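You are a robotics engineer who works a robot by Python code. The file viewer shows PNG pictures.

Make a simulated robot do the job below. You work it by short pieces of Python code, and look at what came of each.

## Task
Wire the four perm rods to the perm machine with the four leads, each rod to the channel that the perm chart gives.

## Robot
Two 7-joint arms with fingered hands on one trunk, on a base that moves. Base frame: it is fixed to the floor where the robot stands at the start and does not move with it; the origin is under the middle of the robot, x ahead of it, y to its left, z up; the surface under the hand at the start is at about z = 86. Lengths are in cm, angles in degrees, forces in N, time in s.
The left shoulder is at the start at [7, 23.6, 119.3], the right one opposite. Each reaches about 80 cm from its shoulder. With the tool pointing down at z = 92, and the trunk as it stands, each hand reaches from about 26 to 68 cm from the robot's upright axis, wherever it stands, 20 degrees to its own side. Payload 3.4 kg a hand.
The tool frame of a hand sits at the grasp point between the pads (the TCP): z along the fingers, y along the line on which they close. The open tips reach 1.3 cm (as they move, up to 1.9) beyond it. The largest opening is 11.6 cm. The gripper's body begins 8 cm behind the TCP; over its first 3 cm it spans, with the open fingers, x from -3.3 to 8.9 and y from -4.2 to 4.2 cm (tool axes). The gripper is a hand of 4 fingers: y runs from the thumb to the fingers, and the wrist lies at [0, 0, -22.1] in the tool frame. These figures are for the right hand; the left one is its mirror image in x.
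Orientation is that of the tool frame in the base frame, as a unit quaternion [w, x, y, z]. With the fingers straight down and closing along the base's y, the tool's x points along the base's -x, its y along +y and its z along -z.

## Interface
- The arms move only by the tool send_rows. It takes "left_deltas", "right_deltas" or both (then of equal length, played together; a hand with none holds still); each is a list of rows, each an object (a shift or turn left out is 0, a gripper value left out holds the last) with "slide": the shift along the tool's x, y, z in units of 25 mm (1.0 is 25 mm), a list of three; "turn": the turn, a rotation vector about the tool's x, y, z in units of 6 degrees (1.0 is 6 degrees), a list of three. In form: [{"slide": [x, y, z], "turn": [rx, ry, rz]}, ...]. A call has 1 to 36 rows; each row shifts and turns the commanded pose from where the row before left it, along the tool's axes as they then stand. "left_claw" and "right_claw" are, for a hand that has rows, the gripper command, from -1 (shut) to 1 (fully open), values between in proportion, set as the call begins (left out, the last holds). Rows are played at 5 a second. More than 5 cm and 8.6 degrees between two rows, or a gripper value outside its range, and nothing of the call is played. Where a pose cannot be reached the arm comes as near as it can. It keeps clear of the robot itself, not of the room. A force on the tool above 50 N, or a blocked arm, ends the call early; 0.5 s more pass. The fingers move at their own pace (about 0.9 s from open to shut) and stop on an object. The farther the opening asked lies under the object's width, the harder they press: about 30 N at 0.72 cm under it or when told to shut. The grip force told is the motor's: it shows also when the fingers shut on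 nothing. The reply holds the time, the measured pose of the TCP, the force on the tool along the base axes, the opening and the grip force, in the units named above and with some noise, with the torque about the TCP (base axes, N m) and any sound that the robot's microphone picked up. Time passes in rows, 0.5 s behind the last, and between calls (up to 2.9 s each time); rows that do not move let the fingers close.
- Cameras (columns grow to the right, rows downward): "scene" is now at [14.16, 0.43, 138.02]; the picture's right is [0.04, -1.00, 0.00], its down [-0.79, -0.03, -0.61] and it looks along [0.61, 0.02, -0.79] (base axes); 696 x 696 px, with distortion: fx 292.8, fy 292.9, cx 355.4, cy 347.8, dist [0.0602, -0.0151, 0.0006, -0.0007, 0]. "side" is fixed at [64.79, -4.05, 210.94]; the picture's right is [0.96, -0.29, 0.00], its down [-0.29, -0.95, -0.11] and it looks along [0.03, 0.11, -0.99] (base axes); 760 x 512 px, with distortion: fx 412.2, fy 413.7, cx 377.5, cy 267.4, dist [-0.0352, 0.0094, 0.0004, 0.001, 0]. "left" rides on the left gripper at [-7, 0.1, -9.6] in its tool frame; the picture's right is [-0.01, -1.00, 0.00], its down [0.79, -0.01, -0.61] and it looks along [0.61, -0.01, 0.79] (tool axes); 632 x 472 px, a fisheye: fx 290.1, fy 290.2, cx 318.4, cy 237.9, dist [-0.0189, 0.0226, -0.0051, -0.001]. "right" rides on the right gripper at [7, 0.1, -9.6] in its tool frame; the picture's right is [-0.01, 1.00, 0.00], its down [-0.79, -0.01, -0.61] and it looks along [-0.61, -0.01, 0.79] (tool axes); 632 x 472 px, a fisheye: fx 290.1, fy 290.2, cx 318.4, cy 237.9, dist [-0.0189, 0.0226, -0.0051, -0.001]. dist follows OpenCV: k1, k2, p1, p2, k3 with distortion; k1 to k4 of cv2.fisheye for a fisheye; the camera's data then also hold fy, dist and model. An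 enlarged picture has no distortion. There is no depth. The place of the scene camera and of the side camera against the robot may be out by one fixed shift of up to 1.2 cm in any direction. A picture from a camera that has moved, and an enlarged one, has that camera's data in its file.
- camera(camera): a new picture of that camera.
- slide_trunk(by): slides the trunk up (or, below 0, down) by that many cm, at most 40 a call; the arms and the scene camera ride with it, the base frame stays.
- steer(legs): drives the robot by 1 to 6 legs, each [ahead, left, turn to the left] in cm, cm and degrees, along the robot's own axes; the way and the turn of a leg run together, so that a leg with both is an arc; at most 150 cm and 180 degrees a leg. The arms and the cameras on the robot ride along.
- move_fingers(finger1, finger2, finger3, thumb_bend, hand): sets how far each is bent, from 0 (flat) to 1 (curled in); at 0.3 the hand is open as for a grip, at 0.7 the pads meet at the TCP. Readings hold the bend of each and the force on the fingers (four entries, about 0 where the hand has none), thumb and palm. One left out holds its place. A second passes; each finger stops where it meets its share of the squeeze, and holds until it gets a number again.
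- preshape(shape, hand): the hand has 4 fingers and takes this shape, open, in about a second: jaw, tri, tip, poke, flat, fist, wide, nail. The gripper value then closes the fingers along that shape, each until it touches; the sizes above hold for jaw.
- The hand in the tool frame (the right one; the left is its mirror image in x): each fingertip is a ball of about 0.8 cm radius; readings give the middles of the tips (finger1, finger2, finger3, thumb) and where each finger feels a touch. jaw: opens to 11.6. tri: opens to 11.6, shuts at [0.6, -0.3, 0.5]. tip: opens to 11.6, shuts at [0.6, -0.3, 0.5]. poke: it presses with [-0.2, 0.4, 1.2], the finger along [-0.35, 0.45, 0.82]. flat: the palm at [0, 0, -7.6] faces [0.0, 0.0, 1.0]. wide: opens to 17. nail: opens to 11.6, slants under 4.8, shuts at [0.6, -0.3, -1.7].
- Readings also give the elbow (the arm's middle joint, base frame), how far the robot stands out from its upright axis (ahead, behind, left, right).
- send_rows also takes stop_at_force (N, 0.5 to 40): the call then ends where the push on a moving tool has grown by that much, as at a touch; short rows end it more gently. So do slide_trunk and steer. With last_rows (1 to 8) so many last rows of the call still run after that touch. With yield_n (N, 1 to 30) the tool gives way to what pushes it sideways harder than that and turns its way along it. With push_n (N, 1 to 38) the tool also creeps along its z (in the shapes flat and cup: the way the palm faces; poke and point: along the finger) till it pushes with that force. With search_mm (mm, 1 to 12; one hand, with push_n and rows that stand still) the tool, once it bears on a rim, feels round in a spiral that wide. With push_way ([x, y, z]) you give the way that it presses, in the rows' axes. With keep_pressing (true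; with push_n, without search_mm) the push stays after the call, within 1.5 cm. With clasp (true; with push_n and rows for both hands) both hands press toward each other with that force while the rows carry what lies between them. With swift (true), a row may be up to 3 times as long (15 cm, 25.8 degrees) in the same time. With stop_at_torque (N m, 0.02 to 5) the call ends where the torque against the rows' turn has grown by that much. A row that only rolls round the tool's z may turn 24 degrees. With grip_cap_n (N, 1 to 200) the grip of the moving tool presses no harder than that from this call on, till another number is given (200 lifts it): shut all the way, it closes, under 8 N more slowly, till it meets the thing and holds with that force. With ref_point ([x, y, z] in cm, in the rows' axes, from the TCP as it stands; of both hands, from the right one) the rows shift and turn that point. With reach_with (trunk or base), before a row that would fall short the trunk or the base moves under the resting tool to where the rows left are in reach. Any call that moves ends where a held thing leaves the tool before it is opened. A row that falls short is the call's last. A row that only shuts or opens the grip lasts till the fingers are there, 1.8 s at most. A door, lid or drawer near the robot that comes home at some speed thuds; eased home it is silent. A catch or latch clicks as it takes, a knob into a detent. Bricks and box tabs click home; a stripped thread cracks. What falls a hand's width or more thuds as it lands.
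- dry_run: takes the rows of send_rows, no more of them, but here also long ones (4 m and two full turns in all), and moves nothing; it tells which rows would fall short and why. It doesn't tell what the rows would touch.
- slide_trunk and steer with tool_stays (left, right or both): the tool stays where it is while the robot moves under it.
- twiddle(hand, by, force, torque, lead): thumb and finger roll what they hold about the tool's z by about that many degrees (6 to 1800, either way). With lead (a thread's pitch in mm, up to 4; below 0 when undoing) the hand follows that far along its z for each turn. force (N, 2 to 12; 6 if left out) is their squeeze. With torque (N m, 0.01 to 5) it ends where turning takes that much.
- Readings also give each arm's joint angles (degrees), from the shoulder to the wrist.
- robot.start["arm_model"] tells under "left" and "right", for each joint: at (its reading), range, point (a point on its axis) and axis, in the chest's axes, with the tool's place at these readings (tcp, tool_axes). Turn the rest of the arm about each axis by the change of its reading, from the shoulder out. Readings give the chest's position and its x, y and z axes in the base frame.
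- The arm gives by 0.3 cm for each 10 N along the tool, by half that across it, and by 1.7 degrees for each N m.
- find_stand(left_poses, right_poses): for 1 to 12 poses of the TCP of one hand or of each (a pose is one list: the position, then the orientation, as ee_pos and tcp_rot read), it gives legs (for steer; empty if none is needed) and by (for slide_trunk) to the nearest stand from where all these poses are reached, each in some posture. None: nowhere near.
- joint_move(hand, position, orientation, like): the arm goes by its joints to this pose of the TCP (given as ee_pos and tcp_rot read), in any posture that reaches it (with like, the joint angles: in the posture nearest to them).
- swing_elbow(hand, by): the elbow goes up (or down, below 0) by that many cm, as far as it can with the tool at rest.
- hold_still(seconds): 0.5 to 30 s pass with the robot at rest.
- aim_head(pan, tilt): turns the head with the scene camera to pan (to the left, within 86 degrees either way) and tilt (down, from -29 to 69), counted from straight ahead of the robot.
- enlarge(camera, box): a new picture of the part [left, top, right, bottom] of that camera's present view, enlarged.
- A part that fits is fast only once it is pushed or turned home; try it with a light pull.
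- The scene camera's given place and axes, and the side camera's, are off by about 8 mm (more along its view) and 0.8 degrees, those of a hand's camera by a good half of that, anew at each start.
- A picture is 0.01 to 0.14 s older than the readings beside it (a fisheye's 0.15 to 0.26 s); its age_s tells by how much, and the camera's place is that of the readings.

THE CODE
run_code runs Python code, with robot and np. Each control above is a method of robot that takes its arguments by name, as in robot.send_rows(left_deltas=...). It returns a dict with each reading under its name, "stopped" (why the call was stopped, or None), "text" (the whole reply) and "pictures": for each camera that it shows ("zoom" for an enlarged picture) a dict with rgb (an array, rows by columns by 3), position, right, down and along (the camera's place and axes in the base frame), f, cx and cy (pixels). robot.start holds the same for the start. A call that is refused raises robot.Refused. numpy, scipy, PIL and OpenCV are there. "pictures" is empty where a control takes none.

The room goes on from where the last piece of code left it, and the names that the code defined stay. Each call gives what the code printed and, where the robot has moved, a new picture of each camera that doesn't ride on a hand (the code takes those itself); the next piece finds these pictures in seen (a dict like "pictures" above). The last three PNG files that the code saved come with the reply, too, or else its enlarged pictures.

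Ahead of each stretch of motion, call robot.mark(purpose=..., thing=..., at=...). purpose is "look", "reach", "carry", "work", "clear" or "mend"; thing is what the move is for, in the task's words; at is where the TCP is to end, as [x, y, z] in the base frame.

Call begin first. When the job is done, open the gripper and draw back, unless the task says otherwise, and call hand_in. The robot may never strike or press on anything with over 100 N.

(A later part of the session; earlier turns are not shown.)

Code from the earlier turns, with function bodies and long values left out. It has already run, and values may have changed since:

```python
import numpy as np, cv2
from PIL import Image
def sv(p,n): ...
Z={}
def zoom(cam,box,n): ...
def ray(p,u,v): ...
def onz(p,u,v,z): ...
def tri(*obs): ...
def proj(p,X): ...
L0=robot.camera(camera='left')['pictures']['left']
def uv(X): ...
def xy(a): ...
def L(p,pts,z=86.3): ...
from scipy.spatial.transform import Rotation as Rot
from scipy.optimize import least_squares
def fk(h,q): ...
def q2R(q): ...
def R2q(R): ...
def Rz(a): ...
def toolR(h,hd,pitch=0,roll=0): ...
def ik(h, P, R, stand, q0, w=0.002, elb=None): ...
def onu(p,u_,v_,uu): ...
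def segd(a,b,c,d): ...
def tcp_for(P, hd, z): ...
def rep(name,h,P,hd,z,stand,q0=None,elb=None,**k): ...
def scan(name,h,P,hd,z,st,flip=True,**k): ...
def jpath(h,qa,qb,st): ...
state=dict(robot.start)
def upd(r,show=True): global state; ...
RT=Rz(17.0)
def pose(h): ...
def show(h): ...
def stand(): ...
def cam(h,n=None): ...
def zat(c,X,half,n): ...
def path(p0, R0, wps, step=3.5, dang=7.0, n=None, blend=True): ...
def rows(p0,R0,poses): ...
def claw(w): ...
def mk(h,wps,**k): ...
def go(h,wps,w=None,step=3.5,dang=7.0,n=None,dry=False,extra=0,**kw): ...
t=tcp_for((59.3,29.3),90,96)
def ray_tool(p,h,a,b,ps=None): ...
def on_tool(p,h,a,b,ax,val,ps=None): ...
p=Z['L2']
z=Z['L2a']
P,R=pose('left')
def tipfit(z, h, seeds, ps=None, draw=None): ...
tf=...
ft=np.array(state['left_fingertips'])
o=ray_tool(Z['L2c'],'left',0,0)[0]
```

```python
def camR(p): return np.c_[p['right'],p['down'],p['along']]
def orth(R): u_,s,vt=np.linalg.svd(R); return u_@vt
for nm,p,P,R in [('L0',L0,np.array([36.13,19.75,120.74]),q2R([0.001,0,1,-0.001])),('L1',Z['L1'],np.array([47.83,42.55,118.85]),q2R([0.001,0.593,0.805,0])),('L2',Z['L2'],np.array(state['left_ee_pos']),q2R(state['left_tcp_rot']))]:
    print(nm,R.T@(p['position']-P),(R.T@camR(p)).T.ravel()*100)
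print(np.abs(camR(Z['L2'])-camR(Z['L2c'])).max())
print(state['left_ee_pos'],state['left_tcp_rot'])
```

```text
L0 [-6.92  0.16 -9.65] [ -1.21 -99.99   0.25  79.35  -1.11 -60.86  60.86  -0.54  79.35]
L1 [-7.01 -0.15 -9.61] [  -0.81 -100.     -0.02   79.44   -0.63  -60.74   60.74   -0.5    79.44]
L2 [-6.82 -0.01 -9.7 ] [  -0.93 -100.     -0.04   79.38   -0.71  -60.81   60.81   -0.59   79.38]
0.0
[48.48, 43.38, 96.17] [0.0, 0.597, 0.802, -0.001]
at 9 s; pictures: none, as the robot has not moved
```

```python
NOM={'left':(np.array([-7,0.1,-9.6]),orth(np.array([[-0.0098,-1,0],[0.794,-0.008,-0.608],[0.608,-0.0055,0.794]]).T)),
     'right':(np.array([7,0.1,-9.6]),orth(np.array([[-0.0098,1,0],[-0.794,-0.008,-0.608],[-0.608,-0.0055,0.794]]).T))}
MNT={h:(NOM[h][0].copy(),NOM[h][1].copy()) for h in NOM}
def cdir(p,a,b):
    q=dict(p); q.update(position=np.zeros(3),right=np.array([1.,0,0]),down=np.array([0,1.,0]),along=np.array([0,0,1.])); return ray(q,a,b)[1]
def campose(p,h):  # TCP pose (table frame) from the picture's data
    R=RT.T@orth(camR(p))@NOM[h][1].T; return uv(p['position'])-R@NOM[h][0],R
def rt(p,h,a,b): return MNT[h][0],MNT[h][1]@cdir(p,a,b)
def rw(p,h,a,b):
    P,R=p.get('ps',None) or campose(p,h); o,d=rt(p,h,a,b); return P+R@o,R@d
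def hit(od,ax,val): o,d=od; return o+d*(val-o[ax])/d[ax]
def tipdirs(z,seeds,draw=None):
    im=z['rgb'].astype(float); teal=cv2.GaussianBlur((im[...,1]-im[...,0])/(im.sum(2)/3+8),(0,0),1.2).astype(np.float32); out=[]; vis=z['rgb'].copy()
    for cx,cy,r,a0,a1 in seeds:
        pts=[]
        for a in np.radians(np.linspace(a0,a1,25)):
            rr=np.linspace(r*0.6,r*1.4,120); xs=(cx+rr*np.cos(a)).astype(np.float32); ys=(cy+rr*np.sin(a)).astype(np.float32)
            pr=cv2.remap(teal,xs[None],ys[None],cv2.INTER_LINEAR)[0]
            thr=(np.median(pr[:15])+np.median(pr[-15:]))/2; k=np.argmax(pr<thr); pts.append((xs[k],ys[k]))
        D=np.array([cdir(z,a,b) for a,b in pts]); c=np.linalg.lstsq(D,np.ones(len(D)),rcond=None)[0]
        d=c/np.linalg.norm(c); out.append((d,np.arccos(D@d).mean()))
        for a,b in pts: cv2.circle(vis,(int(a),int(b)),1,(255,0,0),-1)
    if draw: Image.fromarray(vis).save(draw)
    return out
td=tipdirs(Z['L2c'],[(185,230,66,-80,50),(568,236,66,130,260),(208,472,52,-70,50),(516,476,52,130,250)])
td0=tipdirs(Z['L1'],[(166,192,16,-170,30),(491,198,16,150,350),(188,263,14,-150,30),(466,266,14,150,330)],draw='a.png')
TIPS={'left':[(d,np.array(T)) for (d,a),T in zip(td,[(-1.88,2.2,.42),(-1.88,-2.2,.42),(1.88,2.2,.42),(1.88,-2.2,.42)])]+[(d,np.array(T)) for (d,a),T in zip(td0,[(-1.9,6.6,.5),(-1.9,-6.6,.5),(1.9,6.6,.5),(1.9,-6.6,.5)])],'right':[]}
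OBS={'left':[('pinA','L1a',396,476),('pinA','L2a',316,480),('c2','L1a',119,62),('c2','L1b',437,555),('c2','L2b',418,588),('c3','L1b',417,380),('c3','L2b',326,262),('c1','L1a',151,354),('c4','L1b',395,164)],'right':[]}
def calib(h,verbose=True,prior={}):
    names=sorted({o[0] for o in OBS[h]}); views={}
    for o in OBS[h]: views.setdefault(tuple(Z[o[1]]['position']),len(views))
    dirs=[cdir(Z[o[1]],o[2],o[3]) for o in OBS[h]]
    X0=np.array([hit(rw(Z[o[1]],h,o[2],o[3]),2,89) for o in [next(o for o in OBS[h] if o[0]==n) for n in names]]).reshape(-1,3)
    def f(x):
        t=NOM[h][0]+x[:3]; Rm=NOM[h][1]@Rot.from_rotvec(x[3:6],degrees=True).as_matrix(); X=x[6:6+3*len(names)].reshape(-1,3); dv=x[6+3*len(names):].reshape(-1,6)
        e=[x[:3]/0.45,x[3:6]/0.4,dv[:,:3].ravel()/0.1,dv[:,3:].ravel()/0.12]
        for d,T in TIPS[h]: e.append(np.cross(Rm@d,T-t)/0.08)
        for o,d in zip(OBS[h],dirs):
            p=Z[o[1]]; P,R=p.get('ps',None) or campose(p,h); k=views[tuple(p['position'])]; P=P+dv[k,:3]; R=Rot.from_rotvec(dv[k,3:],degrees=True).as_matrix()@R
            v=X[names.index(o[0])]-(P+R@t); e.append(np.cross(R@Rm@d,v/np.linalg.norm(v))/0.0012)
        ch=[X[i] for i,n in enumerate(names) if n[0]=='c' and n[1].isdigit()]
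        for a,b in zip(ch,ch[1:]): e.append([(a[2]-b[2])/0.02])
        for n,(ax,val,sg) in prior.items(): e.append([(X[names.index(n)][ax]-val)/sg])
        return np.concatenate(e)
    s=least_squares(f,np.r_[np.zeros(6),X0.ravel(),np.zeros(6*len(views))]); x=s.x
    MNT[h]=(NOM[h][0]+x[:3],NOM[h][1]@Rot.from_rotvec(x[3:6],degrees=True).as_matrix())
    X=dict(zip(names,x[6:6+3*len(names)].reshape(-1,3)))
    if verbose:
        sd=np.sqrt(np.diag(np.linalg.inv(s.jac.T@s.jac)))
        print('mount',x[:6],'sd',sd[:6],'chi2',round(2*s.cost,1),'dof',len(s.fun)-len(x))
        for i,n in enumerate(names): print(n,X[n],sd[6+3*i:9+3*i])
    return X
X=calib('left',prior={'pinA':(2,86.7,0.5)})
z=Z['L2a']
for n,(a,b) in dict(rear=(310,292),pin=(316,482),r=(355,370)).items(): print(n,hit(rw(z,'left',a,b),2,X['pinA'][2]))
print(campose(z,'left')[0])
for n,(a,b) in dict(outL=(124,255),outR=(533,270)).items(): print(n,hit(rt(Z['L2'],'left',a,b),0,-1.88))
for n,(a,b) in dict(outL=(94,266),outR=(558,272)).items(): print(n,hit(rt(Z['L1'],'left',a,b),0,-1.88))
```

```text
mount [ 0.13  0.4   0.92 -0.24 -0.25 -0.35] sd [0.06 0.07 0.07 0.27 0.29 0.24] chi2 15.9 dof 40
c1 [65.62 28.69 91.7 ] [0.13 0.15 0.25]
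c2 [65.66 23.95 91.7 ] [0.13 0.13 0.25]
c3 [65.67 19.17 91.7 ] [0.13 0.12 0.25]
c4 [65.67 14.38 91.7 ] [0.15 0.14 0.25]
pinA [61.43 32.28 87.03] [0.12 0.18 0.25]
rear [61.41 28.73 87.03]
pin [61.51 32.4  87.03]
r [60.72 30.14 87.03]
[58.93 27.49 96.27]
outL [-1.88  6.38 -3.2 ]
outR [-1.88 -6.02 -3.66]
outL [-1.88  7.32 -3.77]
outR [-1.88 -7.12 -3.81]
at 9 s; pictures: a.png
```

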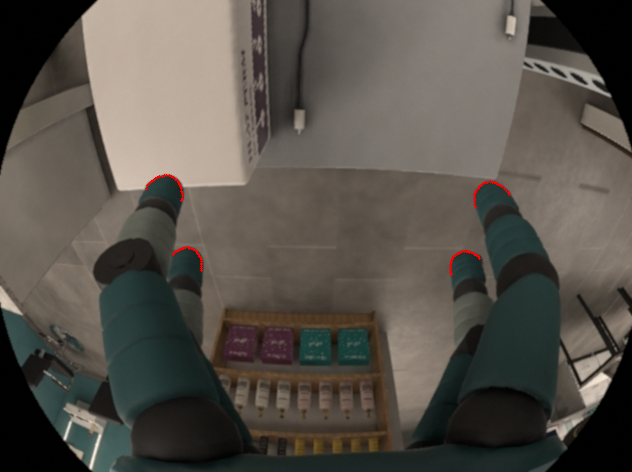

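```python
def pose2(h):
    p=cam(h); a,Ra=campose(p,h); b,Rb=pose(h)
    return (a+b)/2, Rot.from_matrix(np.array([Ra,Rb])).mean().as_matrix()
def mk(h,wps,**k):
    p,R=pose2(h); return rows(p,R,path(p,R,wps,**k))
t=np.array(tcp_for((58.1,29.6),90,90.5)); R90=toolR('left',90)
robot.mark(purpose='reach',thing='first lead, machine end',at=xy([t[0],t[1],87.7]).tolist())
go('left',[(t,R90)],step=2.5)
r=go('left',[([t[0],t[1],86.9],R90)],w=8.6,n=9,stop_at_force=3)
print(state['left_fingertips'],state['left_finger forces'])
cam('left','L3'); zat('left',(61,30,87),110,'L3a'); zat('scene',(60,28,90),45,'S3')
```

```text
t 11.0 stopped: None
left tcp [58.21 27.66 90.41] hd 90.2 pitch -0.1 z [ 0. -0. -1.] F [-0.93  0.39 -0.2 ] w 2.79 grip 0.0 q [ 52.  64. -71.  78.  77. -71.  30.] elbow [ 32.  39. 124.]
["left joints allow a turn about the tool's z of: [200.0, -140.0]"]
t 13.5 stopped: stopped in row 9 (left hand): the force on the tool changed by as much as was asked; the commanded pose now lies on the row's line, as far along as the tool got
left tcp [58.36 27.59 87.24] hd 90.2 pitch 0.2 z [ 0.  0. -1.] F [-0.21 -0.35  0.2 ] w 8.55 grip 0.1 q [ 50.  60. -72.  73.  76. -68.  29.] elbow [ 32.  38. 122.]
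["left joints allow a turn about the tool's z of: [200.0, -140.0]", "stopped in row 9 (left hand): the force on the tool changed by as much as was asked; the commanded pose now lies on the row's line, as far along as the tool got"]
[[-1.82, 5.08, 0.53], [1.85, 5.06, 0.55], [1.92, -5.02, 0.51], [-1.86, -5.07, 0.43]] [0.0, 0.1, 0.0, 0.0, 0.5, 0.1]
at 13 s; pictures: scene, side, L3.png, L3a.png, S3.png
```

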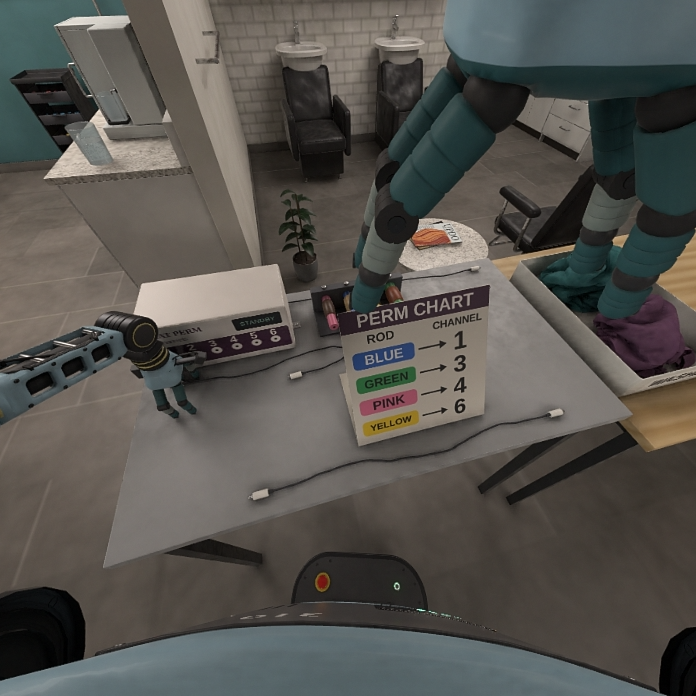

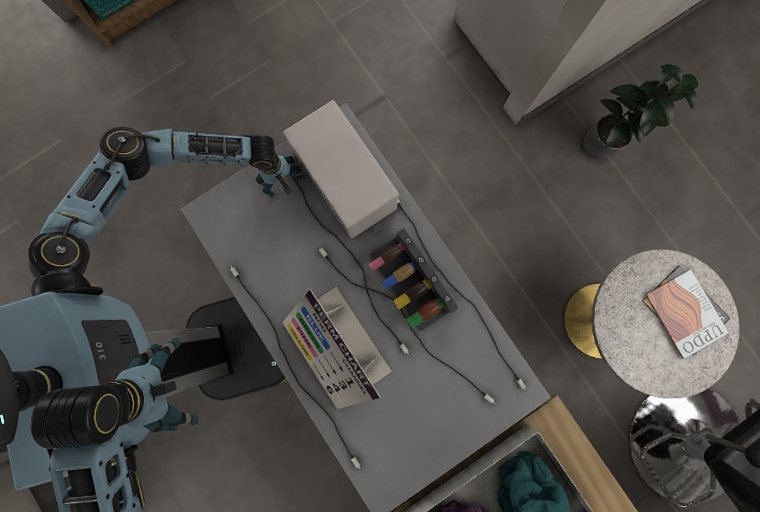

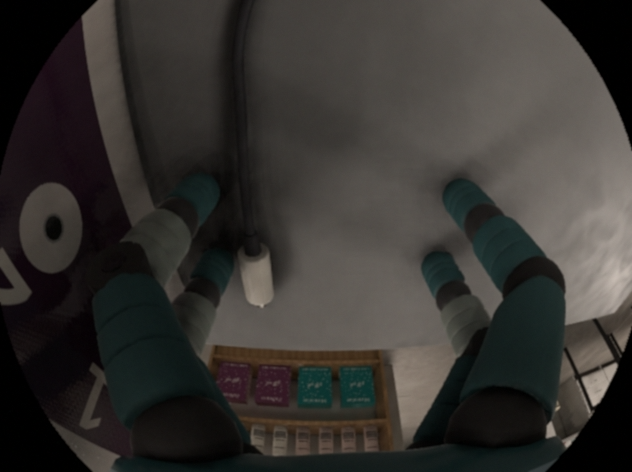

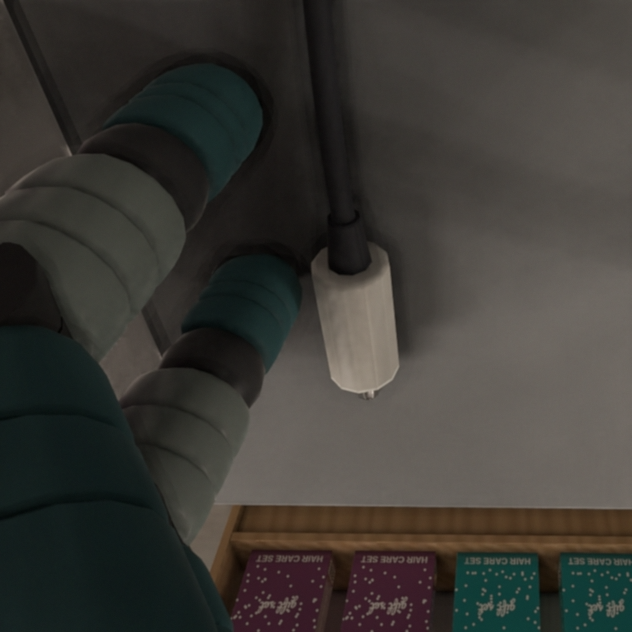

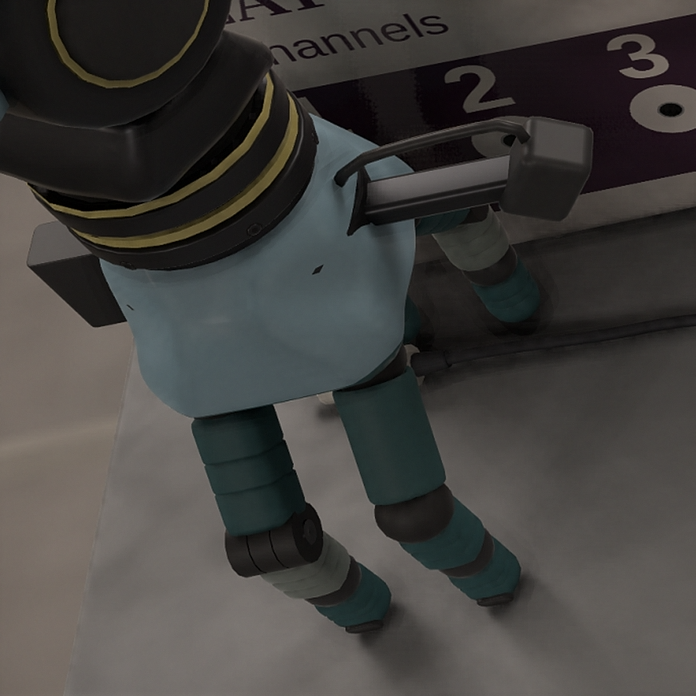

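```python
z=Z['L3a']
for n,(a,b) in dict(rearL=(312,268),rearR=(389,260),frontL=(331,378),frontR=(399,365),relief=(344,217),cord=(318,0)).items(): print(n,hit(rt(z,'left',a,b),2,0.55))
print(pose2('left')[0])
P,R=pose2('left')
for nm,pts in [('S3',[(64,322),(28,265),(50,228),(120,322)])]:
    for a,b in pts:
        o,d=ray(Z[nm],a,b); o=R.T@(uv(o)-P); d=R.T@uv(d); print([hit((o,d),1,y) for y in (-1.5,0,1.5)])
for a,b in [(545,170),(362,630),(490,600)]:
    o,d=ray(Z['S3'],a,b); o=R.T@(uv(o)-P); d=R.T@uv(d); print('ref',hit((o,d),1,0 if b<300 else -5.3))
zat('side',P+[0,0,14],35,'D3');
zat('left',(65.65,23.9,91.5),50,'L3b');
```

```text
rearL [1.21 3.96 0.55]
rearR [0.99 2.55 0.55]
frontL [4.23 4.06 0.55]
frontR [3.79 2.61 0.55]
relief [0.05 3.23 0.55]
cord [-3.65  3.09  0.55]
[58.25 27.71 87.22]
[array([  3.62,  -1.5 , -10.59]), array([ 4.83,  0.  , -8.77]), array([ 6.04,  1.5 , -6.95])]
[array([  3.12,  -1.5 , -13.14]), array([  4.32,   0.  , -11.41]), array([ 5.51,  1.5 , -9.68])]
[array([  1.94,  -1.5 , -14.39]), array([  3.09,   0.  , -12.7 ]), array([  4.24,   1.5 , -11.01])]
[array([  2.48,  -1.5 , -10.13]), array([ 3.64,  0.  , -8.29]), array([ 4.81,  1.5 , -6.46])]
ref [ -8.72   0.   -11.16]
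ref [ 1.3  -5.3   1.81]
ref [-2.38 -5.3   1.74]
at 13 s; pictures: D3.png, L3b.png
```

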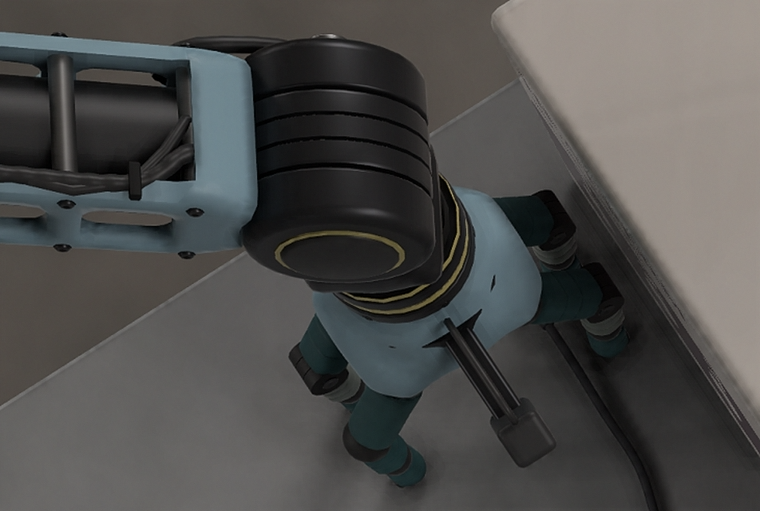

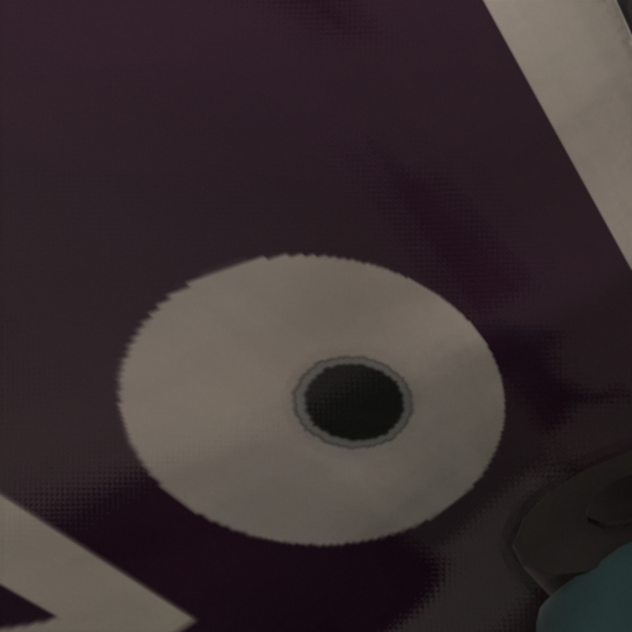

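```python
r=upd(robot.send_rows(left_deltas=[{'slide':[0.02,0,-0.06]},{},{}],left_claw=claw(0.7),grip_cap_n=6)); show('left')
print(r['text'])
def inhand(h,n):
    P,R=pose2(h); s=1 if h=='left' else -1
    p=cam(h); c=MNT[h][1].T@(np.array([2.4*s,0,0.5])-MNT[h][0])
    K=np.array([[p['f'],0,p['cx']],[0,p['fy'],p['cy']],[0,0,1.]])
    a,b=cv2.fisheye.projectPoints(c.reshape(1,1,3),np.zeros(3),np.zeros(3),K,np.array(p['dist'],float))[0][0,0]
    z=zoom(h,[int(a-60),int(b-60),int(a+60),int(b+60)],n); z['ps']=(P,R); return z
cam('left','L4'); inhand('left','L4a');
```

```text
t 14.6 stopped: None
left tcp [58.08 27.68 87.42] hd 90.2 pitch 0.3 z [ 0.    0.01 -1.  ] F [0.55 0.77 0.2 ] w 1.67 grip 0.1 q [ 49.  61. -72.  73.  76. -68.  29.] elbow [ 32.  39. 122.]
clock: 14.6
left_ee_pos: [47.45, 43.45, 87.42]
left_tcp_rot: [-0.001, 0.594, 0.805, 0.003]
left_wrist_force: [0.3, 0.9, 0.2]
left_mean force: [-0.1, -0.32, 0.44]
left_wrist_torque: [0.02, 0.0, 0.0]
left_width: 1.67
left_grip_force: 0.1
left_shape: jaw
left_bend: [0.63, 0.63, 0.63, 0.65]
left_finger forces: [0.0, 0.1, 0.1, 0.0, 0.0, 0.0]
left_fingertips: [[-1.91, 1.76, 0.52], [1.84, 1.85, 0.46], [1.84, -1.8, 0.5], [-1.96, -1.61, 0.47]]
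left_joint angles: [49.4, 61.0, -71.7, 73.2, 76.1, -67.6, 29.1]
left_elbow: [19.44, 46.3, 121.91]
right_ee_pos: [27.95, -5.93, 139.57]
right_tcp_rot: [-0.001, 0.0, 1.0, -0.001]
right_wrist_force: [-1.1, 0.3, -0.1]
right_mean force: [0.3, -0.11, 0.22]
right_wrist_torque: [0.0, -0.05, 0.0]
right_width: 11.57
right_grip_force: 0.1
right_shape: jaw
right_bend: [0.3, 0.3, 0.3, 0.3]
right_finger forces: [0.1, 0.1, 0.0, 0.1, 0.1, 0.0]
right_fingertips: [[1.95, 6.6, 0.48], [-1.93, 6.61, 0.46], [-1.89, -6.59, 0.49], [1.96, -6.63, 0.52]]
right_joint angles: [147.0, 28.9, -91.3, 102.4, -34.6, 103.1, 169.8]
right_elbow: [21.03, -34.31, 152.56]
left joints allow a turn about the tool's z of: [200.0, -140.0]
trunk travel left (down, up): [-82.0, 12.0]
robot x, y, heading: [0.08, 0.14, 0.1]
stands out: [53.7, 26.3, 52.9, 39.9]
chest position: [0.34, 0.18, 131.38]
chest axes: [[1.0, 0.0, -0.0022], [0.0, 1.0, -0.0011], [0.0022, 0.0011, 1.0]]
head pan, tilt: [2.3, 52.0]
at 15 s; pictures: scene, side, L4.png, L4a.png
```

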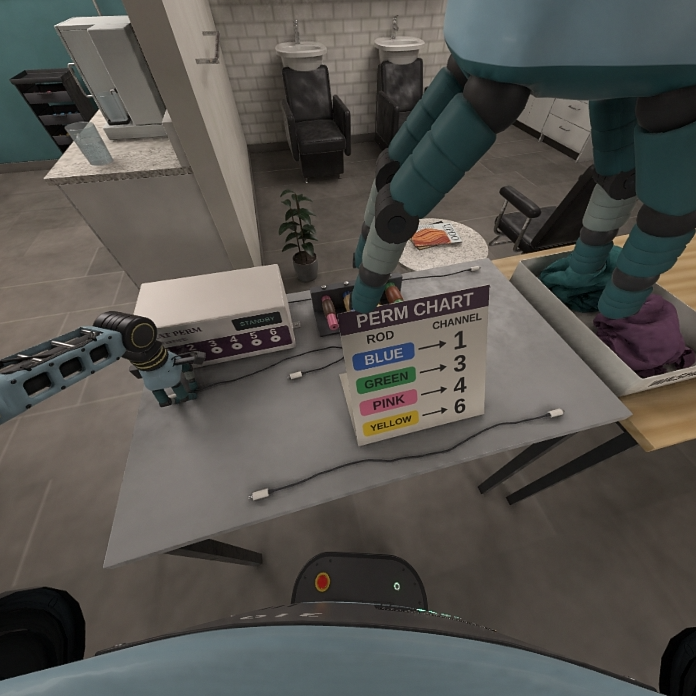

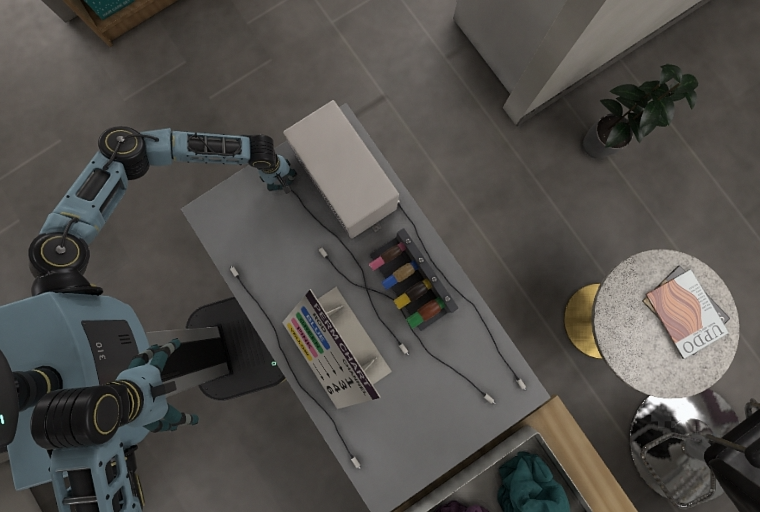

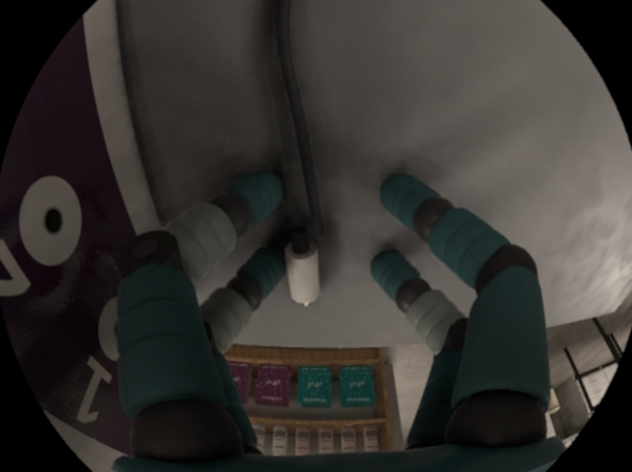

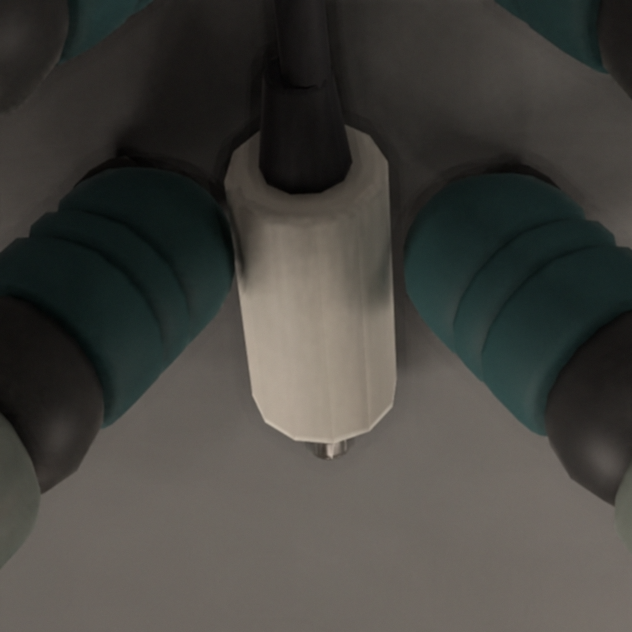

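```python
r=upd(robot.send_rows(left_deltas=[{},{}],left_claw=claw(0.6),grip_cap_n=30)); show('left')
print(state['left_fingertips'],state['left_finger forces'],[l for l in r['text'].split('\n') if 'touch' in l or 'feel' in l])
cam('left','L5'); inhand('left','L5a');
```

```text
t 18.9 stopped: None
left tcp [58.08 27.67 87.42] hd 90.2 pitch 0.3 z [ 0.    0.01 -1.  ] F [-0.29  0.09  1.  ] w 0.73 grip 6.2 q [ 49.  61. -72.  73.  76. -68.  29.] elbow [ 32.  39. 122.]
[[-1.9, 0.9, 0.33], [1.92, 1.22, 0.41], [1.93, -1.25, 0.39], [-1.79, -0.83, 0.41]] [0.0, 6.6, 6.6, 0.1, 0.1, 0.1] ['left_touch: [-, [1.72, 0.64, 0.5], [1.87, -0.72, 0.55], -]']
at 19 s; pictures: scene, side, L5.png, L5a.png
```

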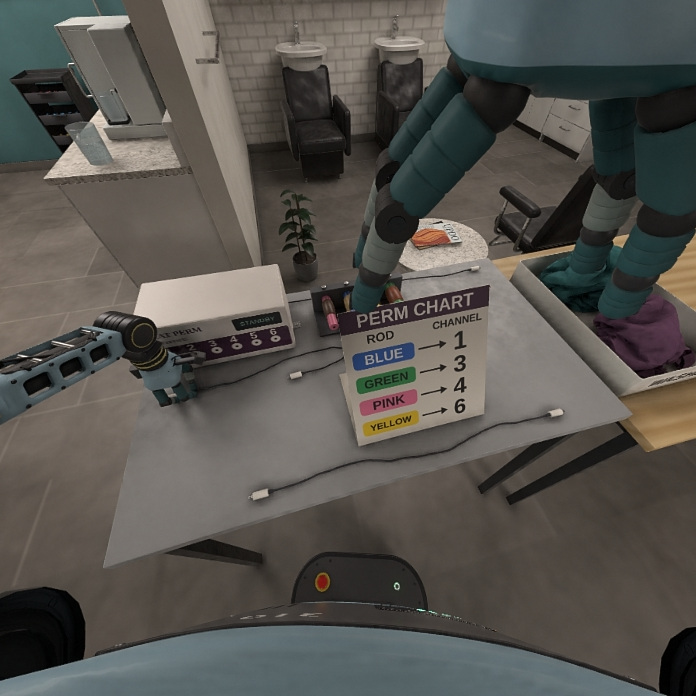

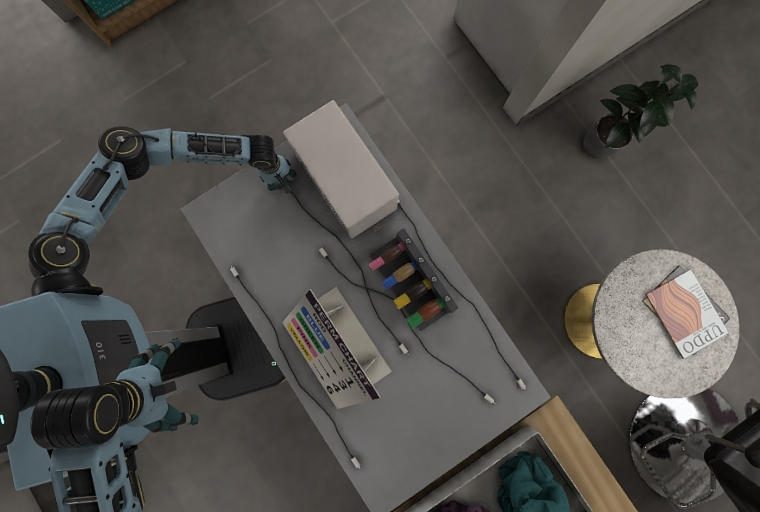

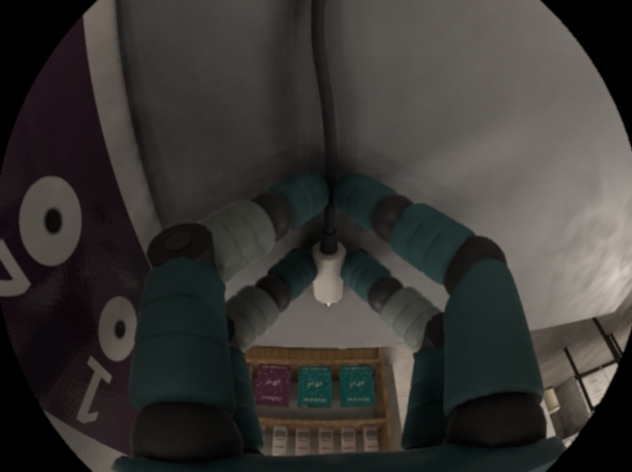

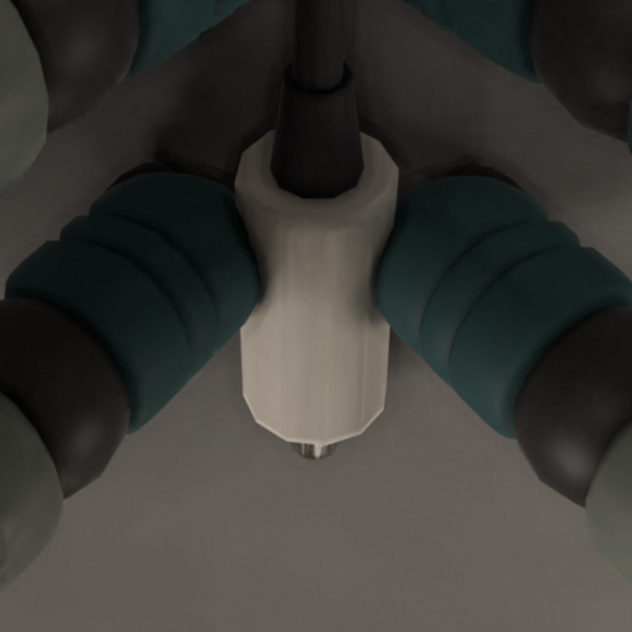

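```python
R0L=toolR('left',0)
robot.mark(purpose='carry',thing='first lead to channel 1',at=xy([58.8,28.7,92.05]).tolist())
p,R=pose2('left')
rws=[{},{}]+rows(p,R,path(p,R,[([57.9,27.8,89.5],toolR('left',85)),([58.0,28.4,92.0],toolR('left',25)),([58.8,28.7,92.05],R0L)],step=1.5,dang=7))
r=upd(robot.send_rows(left_deltas=rws,left_claw=-1,grip_cap_n=30)); show('left')
def fing(h,r): print(state[h+'_fingertips'],state[h+'_finger forces'],[l for l in r['text'].split('\n') if 'touch' in l or 'feel' in l])
fing('left',r)
cam('left','L6'); inhand('left','L6a'); zat('scene',(63,28.7,92),30,'S6');
```

```text
t 23.7 stopped: None
left tcp [59.06 28.65 92.24] hd 0.0 pitch -0.2 z [-0.  0. -1.] F [-0.26  0.18 -0.1 ] w 0.57 grip 15.3 q [ 54.  65. -72.  76.  79. -73. -62.] elbow [ 32.  39. 124.]
[[-1.93, 0.81, 0.31], [1.92, 1.07, 0.43], [1.88, -1.1, 0.39], [-1.98, -0.82, 0.45]] [0.0, 15.8, 16.2, 0.0, 0.0, 0.0] ['left_touch: [-, [1.78, 0.73, 0.62], [1.9, -0.67, 0.64], -]']
at 24 s; pictures: scene, side, L6.png, L6a.png, S6.png
```

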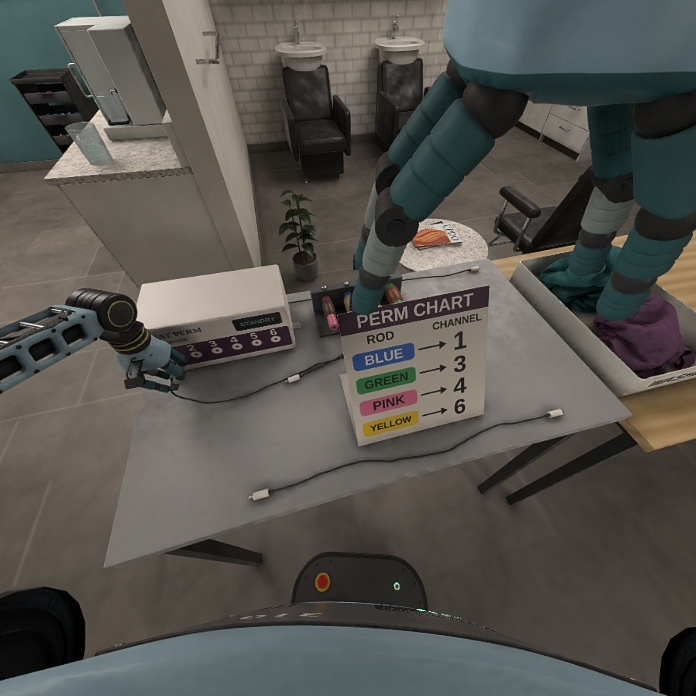

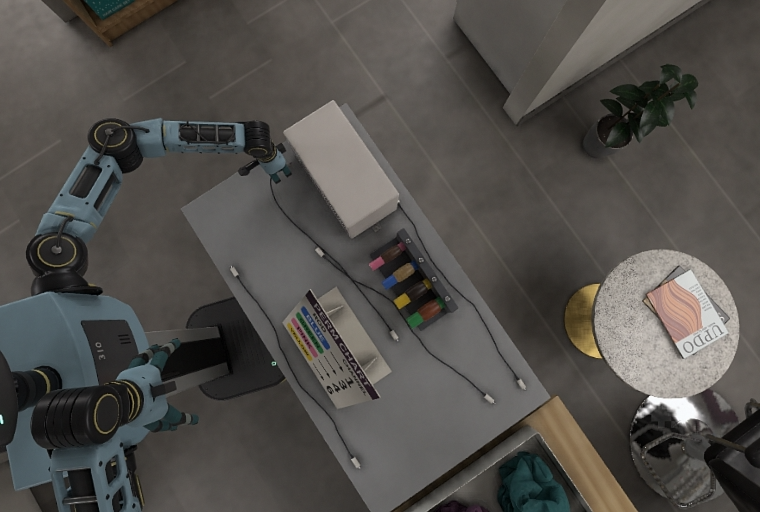

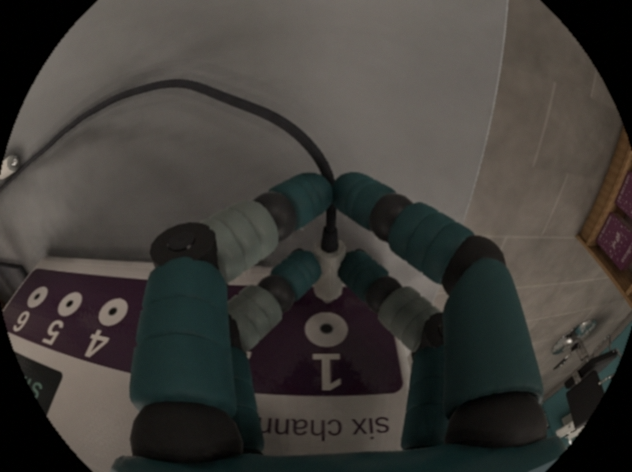

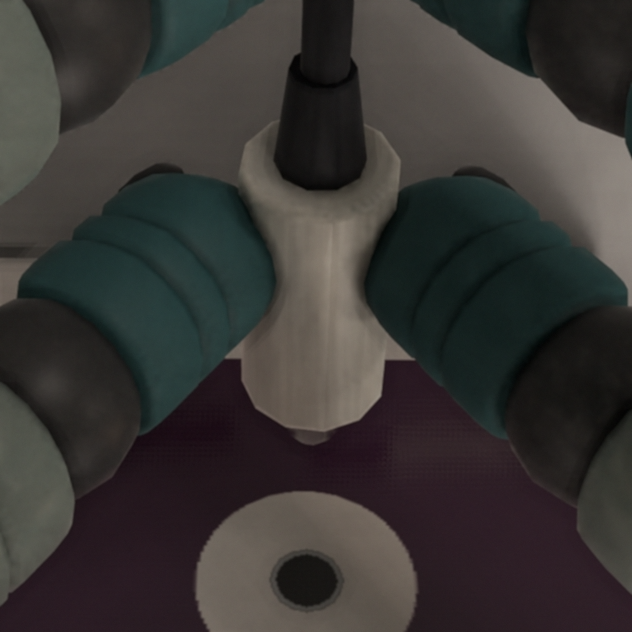

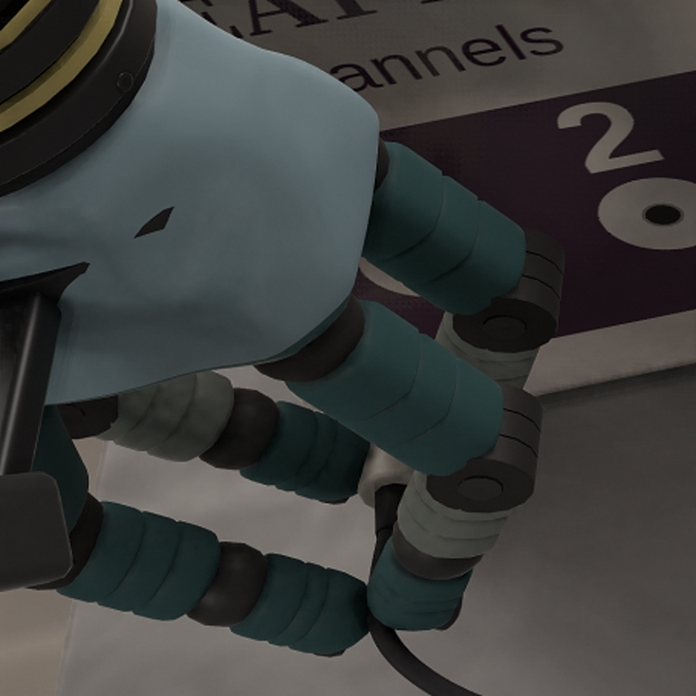

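```python
def hole(z,a,b,rad=60):
    g=cv2.GaussianBlur(z['rgb'].astype(np.float32).mean(2),(0,0),1.0); a,b=int(a),int(b)
    y0,x0=max(0,b-rad),max(0,a-rad); w=g[y0:b+rad,x0:a+rad]
    lo=np.median(g[b-2:b+3,a-2:a+3]); hi=np.percentile(w,80); m=(w<lo+0.3*(hi-lo)).astype(np.uint8)
    n,lab=cv2.connectedComponents(m); k=lab[b-y0,a-x0]; ys,xs=np.nonzero(lab==k)
    return xs.mean()+x0,ys.mean()+y0,len(xs)
zoom('left',[15,265,135,345],'L6b')
print(hole(Z['L6a'],307,580,50),hole(Z['L3b'],354,402,90))
```

```text
(np.float64(306.4776674937965), np.float64(580.0140612076096), 2418) (np.float64(354.1960515021459), np.float64(402.11948497854075), 5825)
at 26 s; pictures: L6b.png
```

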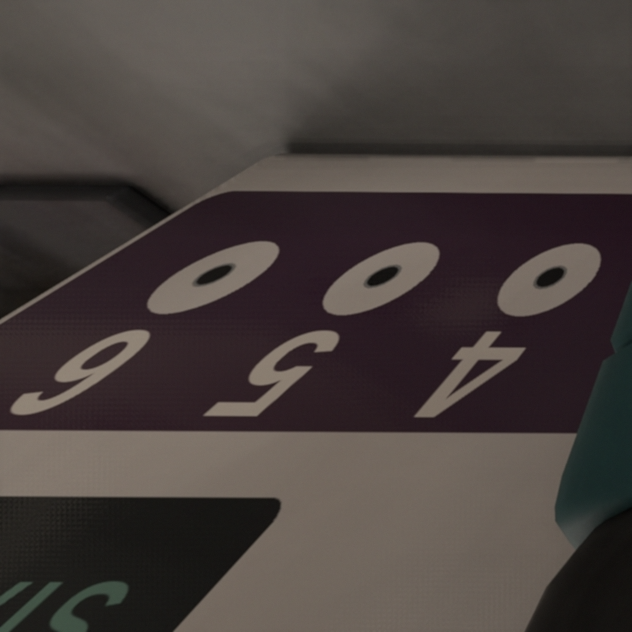

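```python
for nm,pic,a,b,rad in [('c1','L6a',307,580,50),('c2','L3b',354,402,90),('c4','L6b',549,277,22),('c5','L6b',382,276,24),('c6','L6b',213,275,28),('c2','L5',53,221,14),('c1','L5',119,329,8)]:
    x,y,n=hole(Z[pic],a,b,rad); OBS['left'].append((nm,pic,x,y)); print(nm,x,y,n)
def calib(h,verbose=True,prior={}):
    names=sorted({o[0] for o in OBS[h]}); views={}
    for o in OBS[h]: views.setdefault(tuple(Z[o[1]]['position']),len(views))
    dirs=[cdir(Z[o[1]],o[2],o[3]) for o in OBS[h]]
    X0=np.array([hit(rw(Z[o[1]],h,o[2],o[3]),2,89) for o in [next(o for o in OBS[h] if o[0]==n) for n in names]]).reshape(-1,3)
    PS=[Z[o[1]].get('ps',None) or campose(Z[o[1]],h) for o in OBS[h]]
    def f(x):
        t=NOM[h][0]+x[:3]; Rm=NOM[h][1]@Rot.from_rotvec(x[3:6],degrees=True).as_matrix(); X=x[6:6+3*len(names)].reshape(-1,3); dv=x[6+3*len(names):].reshape(-1,6)
        e=[x[:3]/0.5,x[3:6]/0.4,dv[:,:3].ravel()/0.1,dv[:,3:].ravel()/0.12]
        for d,T in TIPS[h]: e.append(np.cross(Rm@d,T-t)/0.08)
        first={}
        for o,d,ps in zip(OBS[h],dirs,PS):
            k=views[tuple(Z[o[1]]['position'])]; P,R=first.setdefault(k,ps); P=P+dv[k,:3]; R=Rot.from_rotvec(dv[k,3:],degrees=True).as_matrix()@R
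            v=X[names.index(o[0])]-(P+R@t); e.append(np.cross(R@Rm@d,v/np.linalg.norm(v))/0.0012)
        for pre in 'cr':
            ch=[(int(n[1]),X[i]) for i,n in enumerate(names) if n[0]==pre and n[1].isdigit()]
            st=[(b[1]-a[1])/(b[0]-a[0]) for a,b in zip(ch,ch[1:])]
            for s_ in st: e.append([s_[2]/0.01]); e.append((s_-np.mean(st,axis=0))/0.01)
        for n,(ax,val,sg) in prior.items(): e.append([(X[names.index(n)][ax]-val)/sg])
        return np.concatenate(e)
    s=least_squares(f,np.r_[np.zeros(6),X0.ravel(),np.zeros(6*len(views))]); x=s.x
    MNT[h]=(NOM[h][0]+x[:3],NOM[h][1]@Rot.from_rotvec(x[3:6],degrees=True).as_matrix())
    X=dict(zip(names,x[6:6+3*len(names)].reshape(-1,3)))
    global DV; DV={k:x[6+3*len(names):].reshape(-1,6)[i] for k,i in views.items()}
    if verbose:
        sd=np.sqrt(np.diag(np.linalg.inv(s.jac.T@s.jac)))
        print('mount',x[:6],'sd',sd[:6],'chi2',round(2*s.cost,1),'dof',len(s.fun)-len(x))
        for i,n in enumerate(names): print(n,X[n],sd[6+3*i:9+3*i])
    return X
XL=calib('left',prior={'pinA':(2,86.7,0.15)}); print(np.array(list(DV.values())))
def tproj(z,h,T):
    c=(np.atleast_2d(T)-MNT[h][0])@MNT[h][1]; return np.c_[z['cx']+z['f']*c[:,0]/c[:,2],z['cy']+z['f']*c[:,1]/c[:,2]]
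DIM=dict(r=0.72,L=3.0,pin=0.8,rp=0.22,rel=1.0,r1=0.4,r2=0.28)
def plugframe(h,x):  # x: front-face centre (3), yaw, pitch(up +) ; tool frame
    s=1 if h=='left' else -1; yw,pt=np.radians(x[3:5])
    a=np.array([s*np.cos(pt)*np.cos(yw),np.cos(pt)*np.sin(yw),-np.sin(pt)]); up=np.array([0,0,-1.]); up=up-a*(a@up); up/=np.linalg.norm(up)
    return np.array(x[:3]),a,np.cross(up,a),up
def drawplug(z,h,x,n,D=None):
    D=D or DIM; c,a,l,up=plugframe(h,x); vis=np.clip((z['rgb']/255.)**0.7*255,0,255).astype(np.uint8).copy(); t=np.linspace(0,2*np.pi,60)
    for s_,r in [(0,D['r']),(-D['L'],D['r']),(-D['L'],D['r1']),(-D['L']-D['rel'],D['r2']),(D['pin']-0.1,D['rp'])]:
        for p in tproj(z,h,c+a*s_+r*(np.cos(t)[:,None]*l+np.sin(t)[:,None]*up)): cv2.circle(vis,(int(round(p[0])),int(round(p[1]))),1,(255,0,0),-1)
    Image.fromarray(vis).save(n)
drawplug(Z['L5a'],'left',[4.05,0,0.7,0,0],'a.png'); drawplug(Z['L6a'],'left',[4.05,0,0.8,0,0],'b.png')
```

```text
c1 306.4776674937965 580.0140612076096 2418
c2 354.1960515021459 402.11948497854075 5825
c4 549.7919254658385 276.82608695652175 322
c5 382.20249221183803 275.8785046728972 321
c6 213.54746835443038 274.49367088607596 316
c2 52.63917525773196 220.8659793814433 291
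c1 119.45794392523365 329.0093457943925 107
mount [ 0.09  0.4   0.93 -0.37 -0.26 -0.33] sd [0.05 0.06 0.06 0.17 0.23 0.22] chi2 21.0 dof 72
c1 [65.68 28.79 91.5 ] [0.07 0.07 0.08]
c2 [65.69 23.99 91.5 ] [0.07 0.06 0.08]
c3 [65.7  19.19 91.5 ] [0.08 0.07 0.08]
c4 [65.71 14.39 91.5 ] [0.1  0.08 0.08]
c5 [65.72  9.59 91.51] [0.12 0.1  0.08]
c6 [65.73  4.79 91.51] [0.14 0.13 0.09]
pinA [61.45 32.44 86.76] [0.07 0.1  0.13]
[[ 0.07  0.04  0.03  0.05 -0.05 -0.02]
 [-0.07 -0.02 -0.13 -0.02  0.03  0.02]
 [-0.02  0.06 -0.03  0.    0.01  0.01]
 [ 0.04 -0.1  -0.01  0.01  0.01 -0.02]
 [ 0.01 -0.    0.02  0.01 -0.   -0.01]
 [-0.03  0.02  0.09 -0.   -0.02  0.01]]
at 26 s; pictures: a.png, b.png
```

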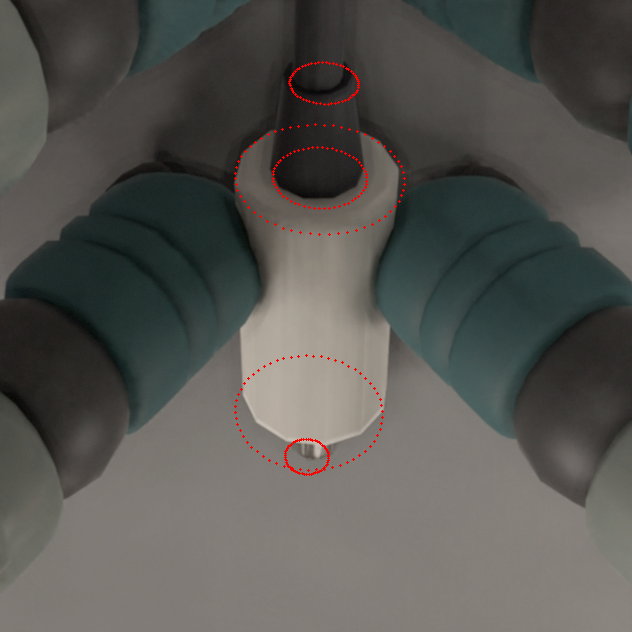

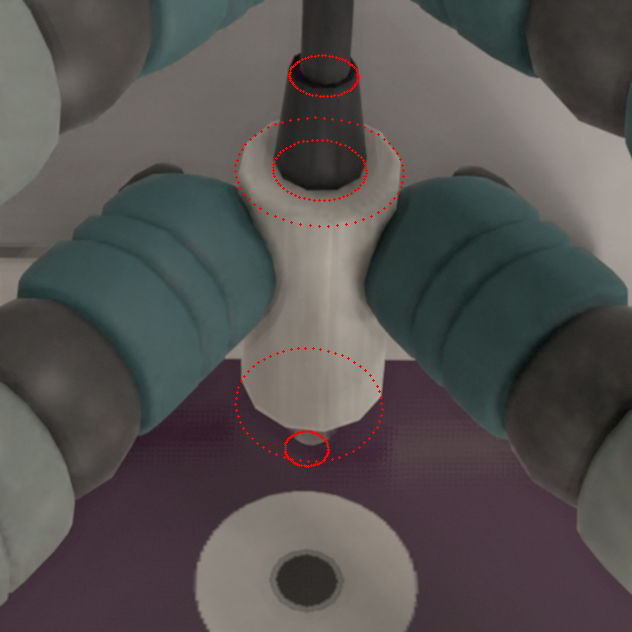

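```python
tt=np.linspace(0,2*np.pi,72,endpoint=False)
def feats(z,h,x,D):
    c,a,l,up=plugframe(h,x); o={}
    def circ(s_,r): return tproj(z,h,c+a*s_+r*(np.cos(tt)[:,None]*l+np.sin(tt)[:,None]*up))
    for n,(s_,r) in dict(f=(0,D['r']),b=(-D['L']+0.1,D['r']),k=(-D['L'],D['r1']),e=(-D['L']-D['rel'],D['r2'])).items():
        p=circ(s_,r); o[n+'l']=p[:,0].min(); o[n+'r']=p[:,0].max(); o[n+'b']=p[:,1].max(); o[n+'t']=p[:,1].min()
    C=c+a*(D['pin']-D['rp']); d=C-MNT[h][0]; d/=np.linalg.norm(d); e1=np.cross(d,[0,1,0]); e1/=np.linalg.norm(e1); e2=np.cross(d,e1)
    p=tproj(z,h,C+D['rp']*(np.cos(tt)[:,None]*e1+np.sin(tt)[:,None]*e2)); o['pb']=p[:,1].max(); o['px']=p[:,0].mean()
    return o
F5=dict(eb=94,el=285,er=354,kb=198,kl=273,kr=364,bl=235,br=398,fb=444,fl=242,fr=386,pb=459,px=315)
F1=dict(et=242,el=381,er=408,bt=291,bl=362,br=429,fb=443,fl=364,fr=428,pb=479,px=396)
F6=dict(eb=86,el=290,er=358,kb=190,kl=275,kr=367,bl=239,br=401,fb=431,fl=242,fr=383,pb=445,px=311)
F3=dict(kb=275,kl=329,kr=370,bl=311,br=390,fb=393,fl=331,fr=400,pb=399)
keys=['r','L','pin','rel','r1','r2']
def f(x):
    D=dict(zip(keys,x[:6])); D['rp']=0.2; e=[]
    for pic,F,xx,zz in [('L5a',F5,x[6:9],0.68),('L1a',F1,x[9:12],32.2),('L3a',F3,x[12:15],0.53)]:
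        o=feats(Z[pic],'left',[xx[0],xx[1],zz,xx[2],0],D); e+=[o[k]-v for k,v in F.items()]
    return np.array(e)
s=least_squares(f,[.7,2.8,.9,1,.4,.28,3.8,0,0,5,3,0,3.8,3,0]); print(s.x,s.fun)
DIM=dict(zip(keys,s.x[:6])); DIM['rp']=0.2
def fitplug(z,h,F,x0,pinch=None,draw=None):
    s_=1 if h=='left' else -1
    def f(x):
        o=feats(z,h,x,DIM); e=[(o[k]-v)/1.2 for k,v in F.items()]
        if pinch is not None:
            c,a,l,up=plugframe(h,x); e.append(((c-a*pinch[0])[0]*s_-1.88)/pinch[1])
        return e
    s=least_squares(f,x0); c,a,l,up=plugframe(h,s.x); sd=np.sqrt(np.diag(np.linalg.inv(s.jac.T@s.jac)))
    print('plug',s.x,'sd',sd,'rms',np.sqrt(np.mean(s.fun**2)).round(2),'pin tip',c+a*DIM['pin'])
    if draw: drawplug(z,h,s.x,draw)
    return s.x
x5=fitplug(Z['L5a'],'left',F5,[3.8,0,.7,0,0])
x6=fitplug(Z['L6a'],'left',F6,[3.8,0,.7,0,0])
x6=fitplug(Z['L6a'],'left',F6,[3.8,0,.7,0,0],pinch=(s.x[6]-1.88,0.05),draw='b.png')
P,R=pose2('left'); print('socket in tool',R.T@(XL['c1']-P), 'by ray',hit(rt(Z['L6a'],'left',306.5,580),0,(R.T@(XL['c1']-P))[0]))
```

```text
[ 0.69  2.77  0.96  0.98  0.38  0.28  3.7  -0.05 -1.34  4.83  3.37  1.36
  3.79  3.28  0.68] [ 0.24 -0.32 -0.47 -1.36 -0.48 -1.04  1.04  1.42  0.77  0.54  0.59  0.71
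 -1.29 -0.49  0.36  0.25  2.03  0.02 -0.78 -0.67  0.24 -0.31 -1.    0.23
  0.6  -1.06  1.62 -0.24 -0.39 -0.65 -0.08  0.17 -0.04]
plug [ 3.69 -0.04  0.68 -1.34 -0.23] sd [0.06 0.01 0.05 0.13 0.41] rms 0.69 pin tip [ 4.65 -0.07  0.69]
plug [ 3.68 -0.03  0.84 -0.47 -1.19] sd [0.06 0.01 0.05 0.13 0.41] rms 0.74 pin tip [ 4.65 -0.04  0.86]
plug [ 3.69 -0.03  0.84 -0.47 -1.14] sd [0.04 0.01 0.03 0.13 0.32] rms 0.71 pin tip [ 4.65 -0.04  0.86]
socket in tool [ 6.67 -0.12  0.62] by ray [ 6.67 -0.06  0.57]
at 26 s; pictures: b.png
```

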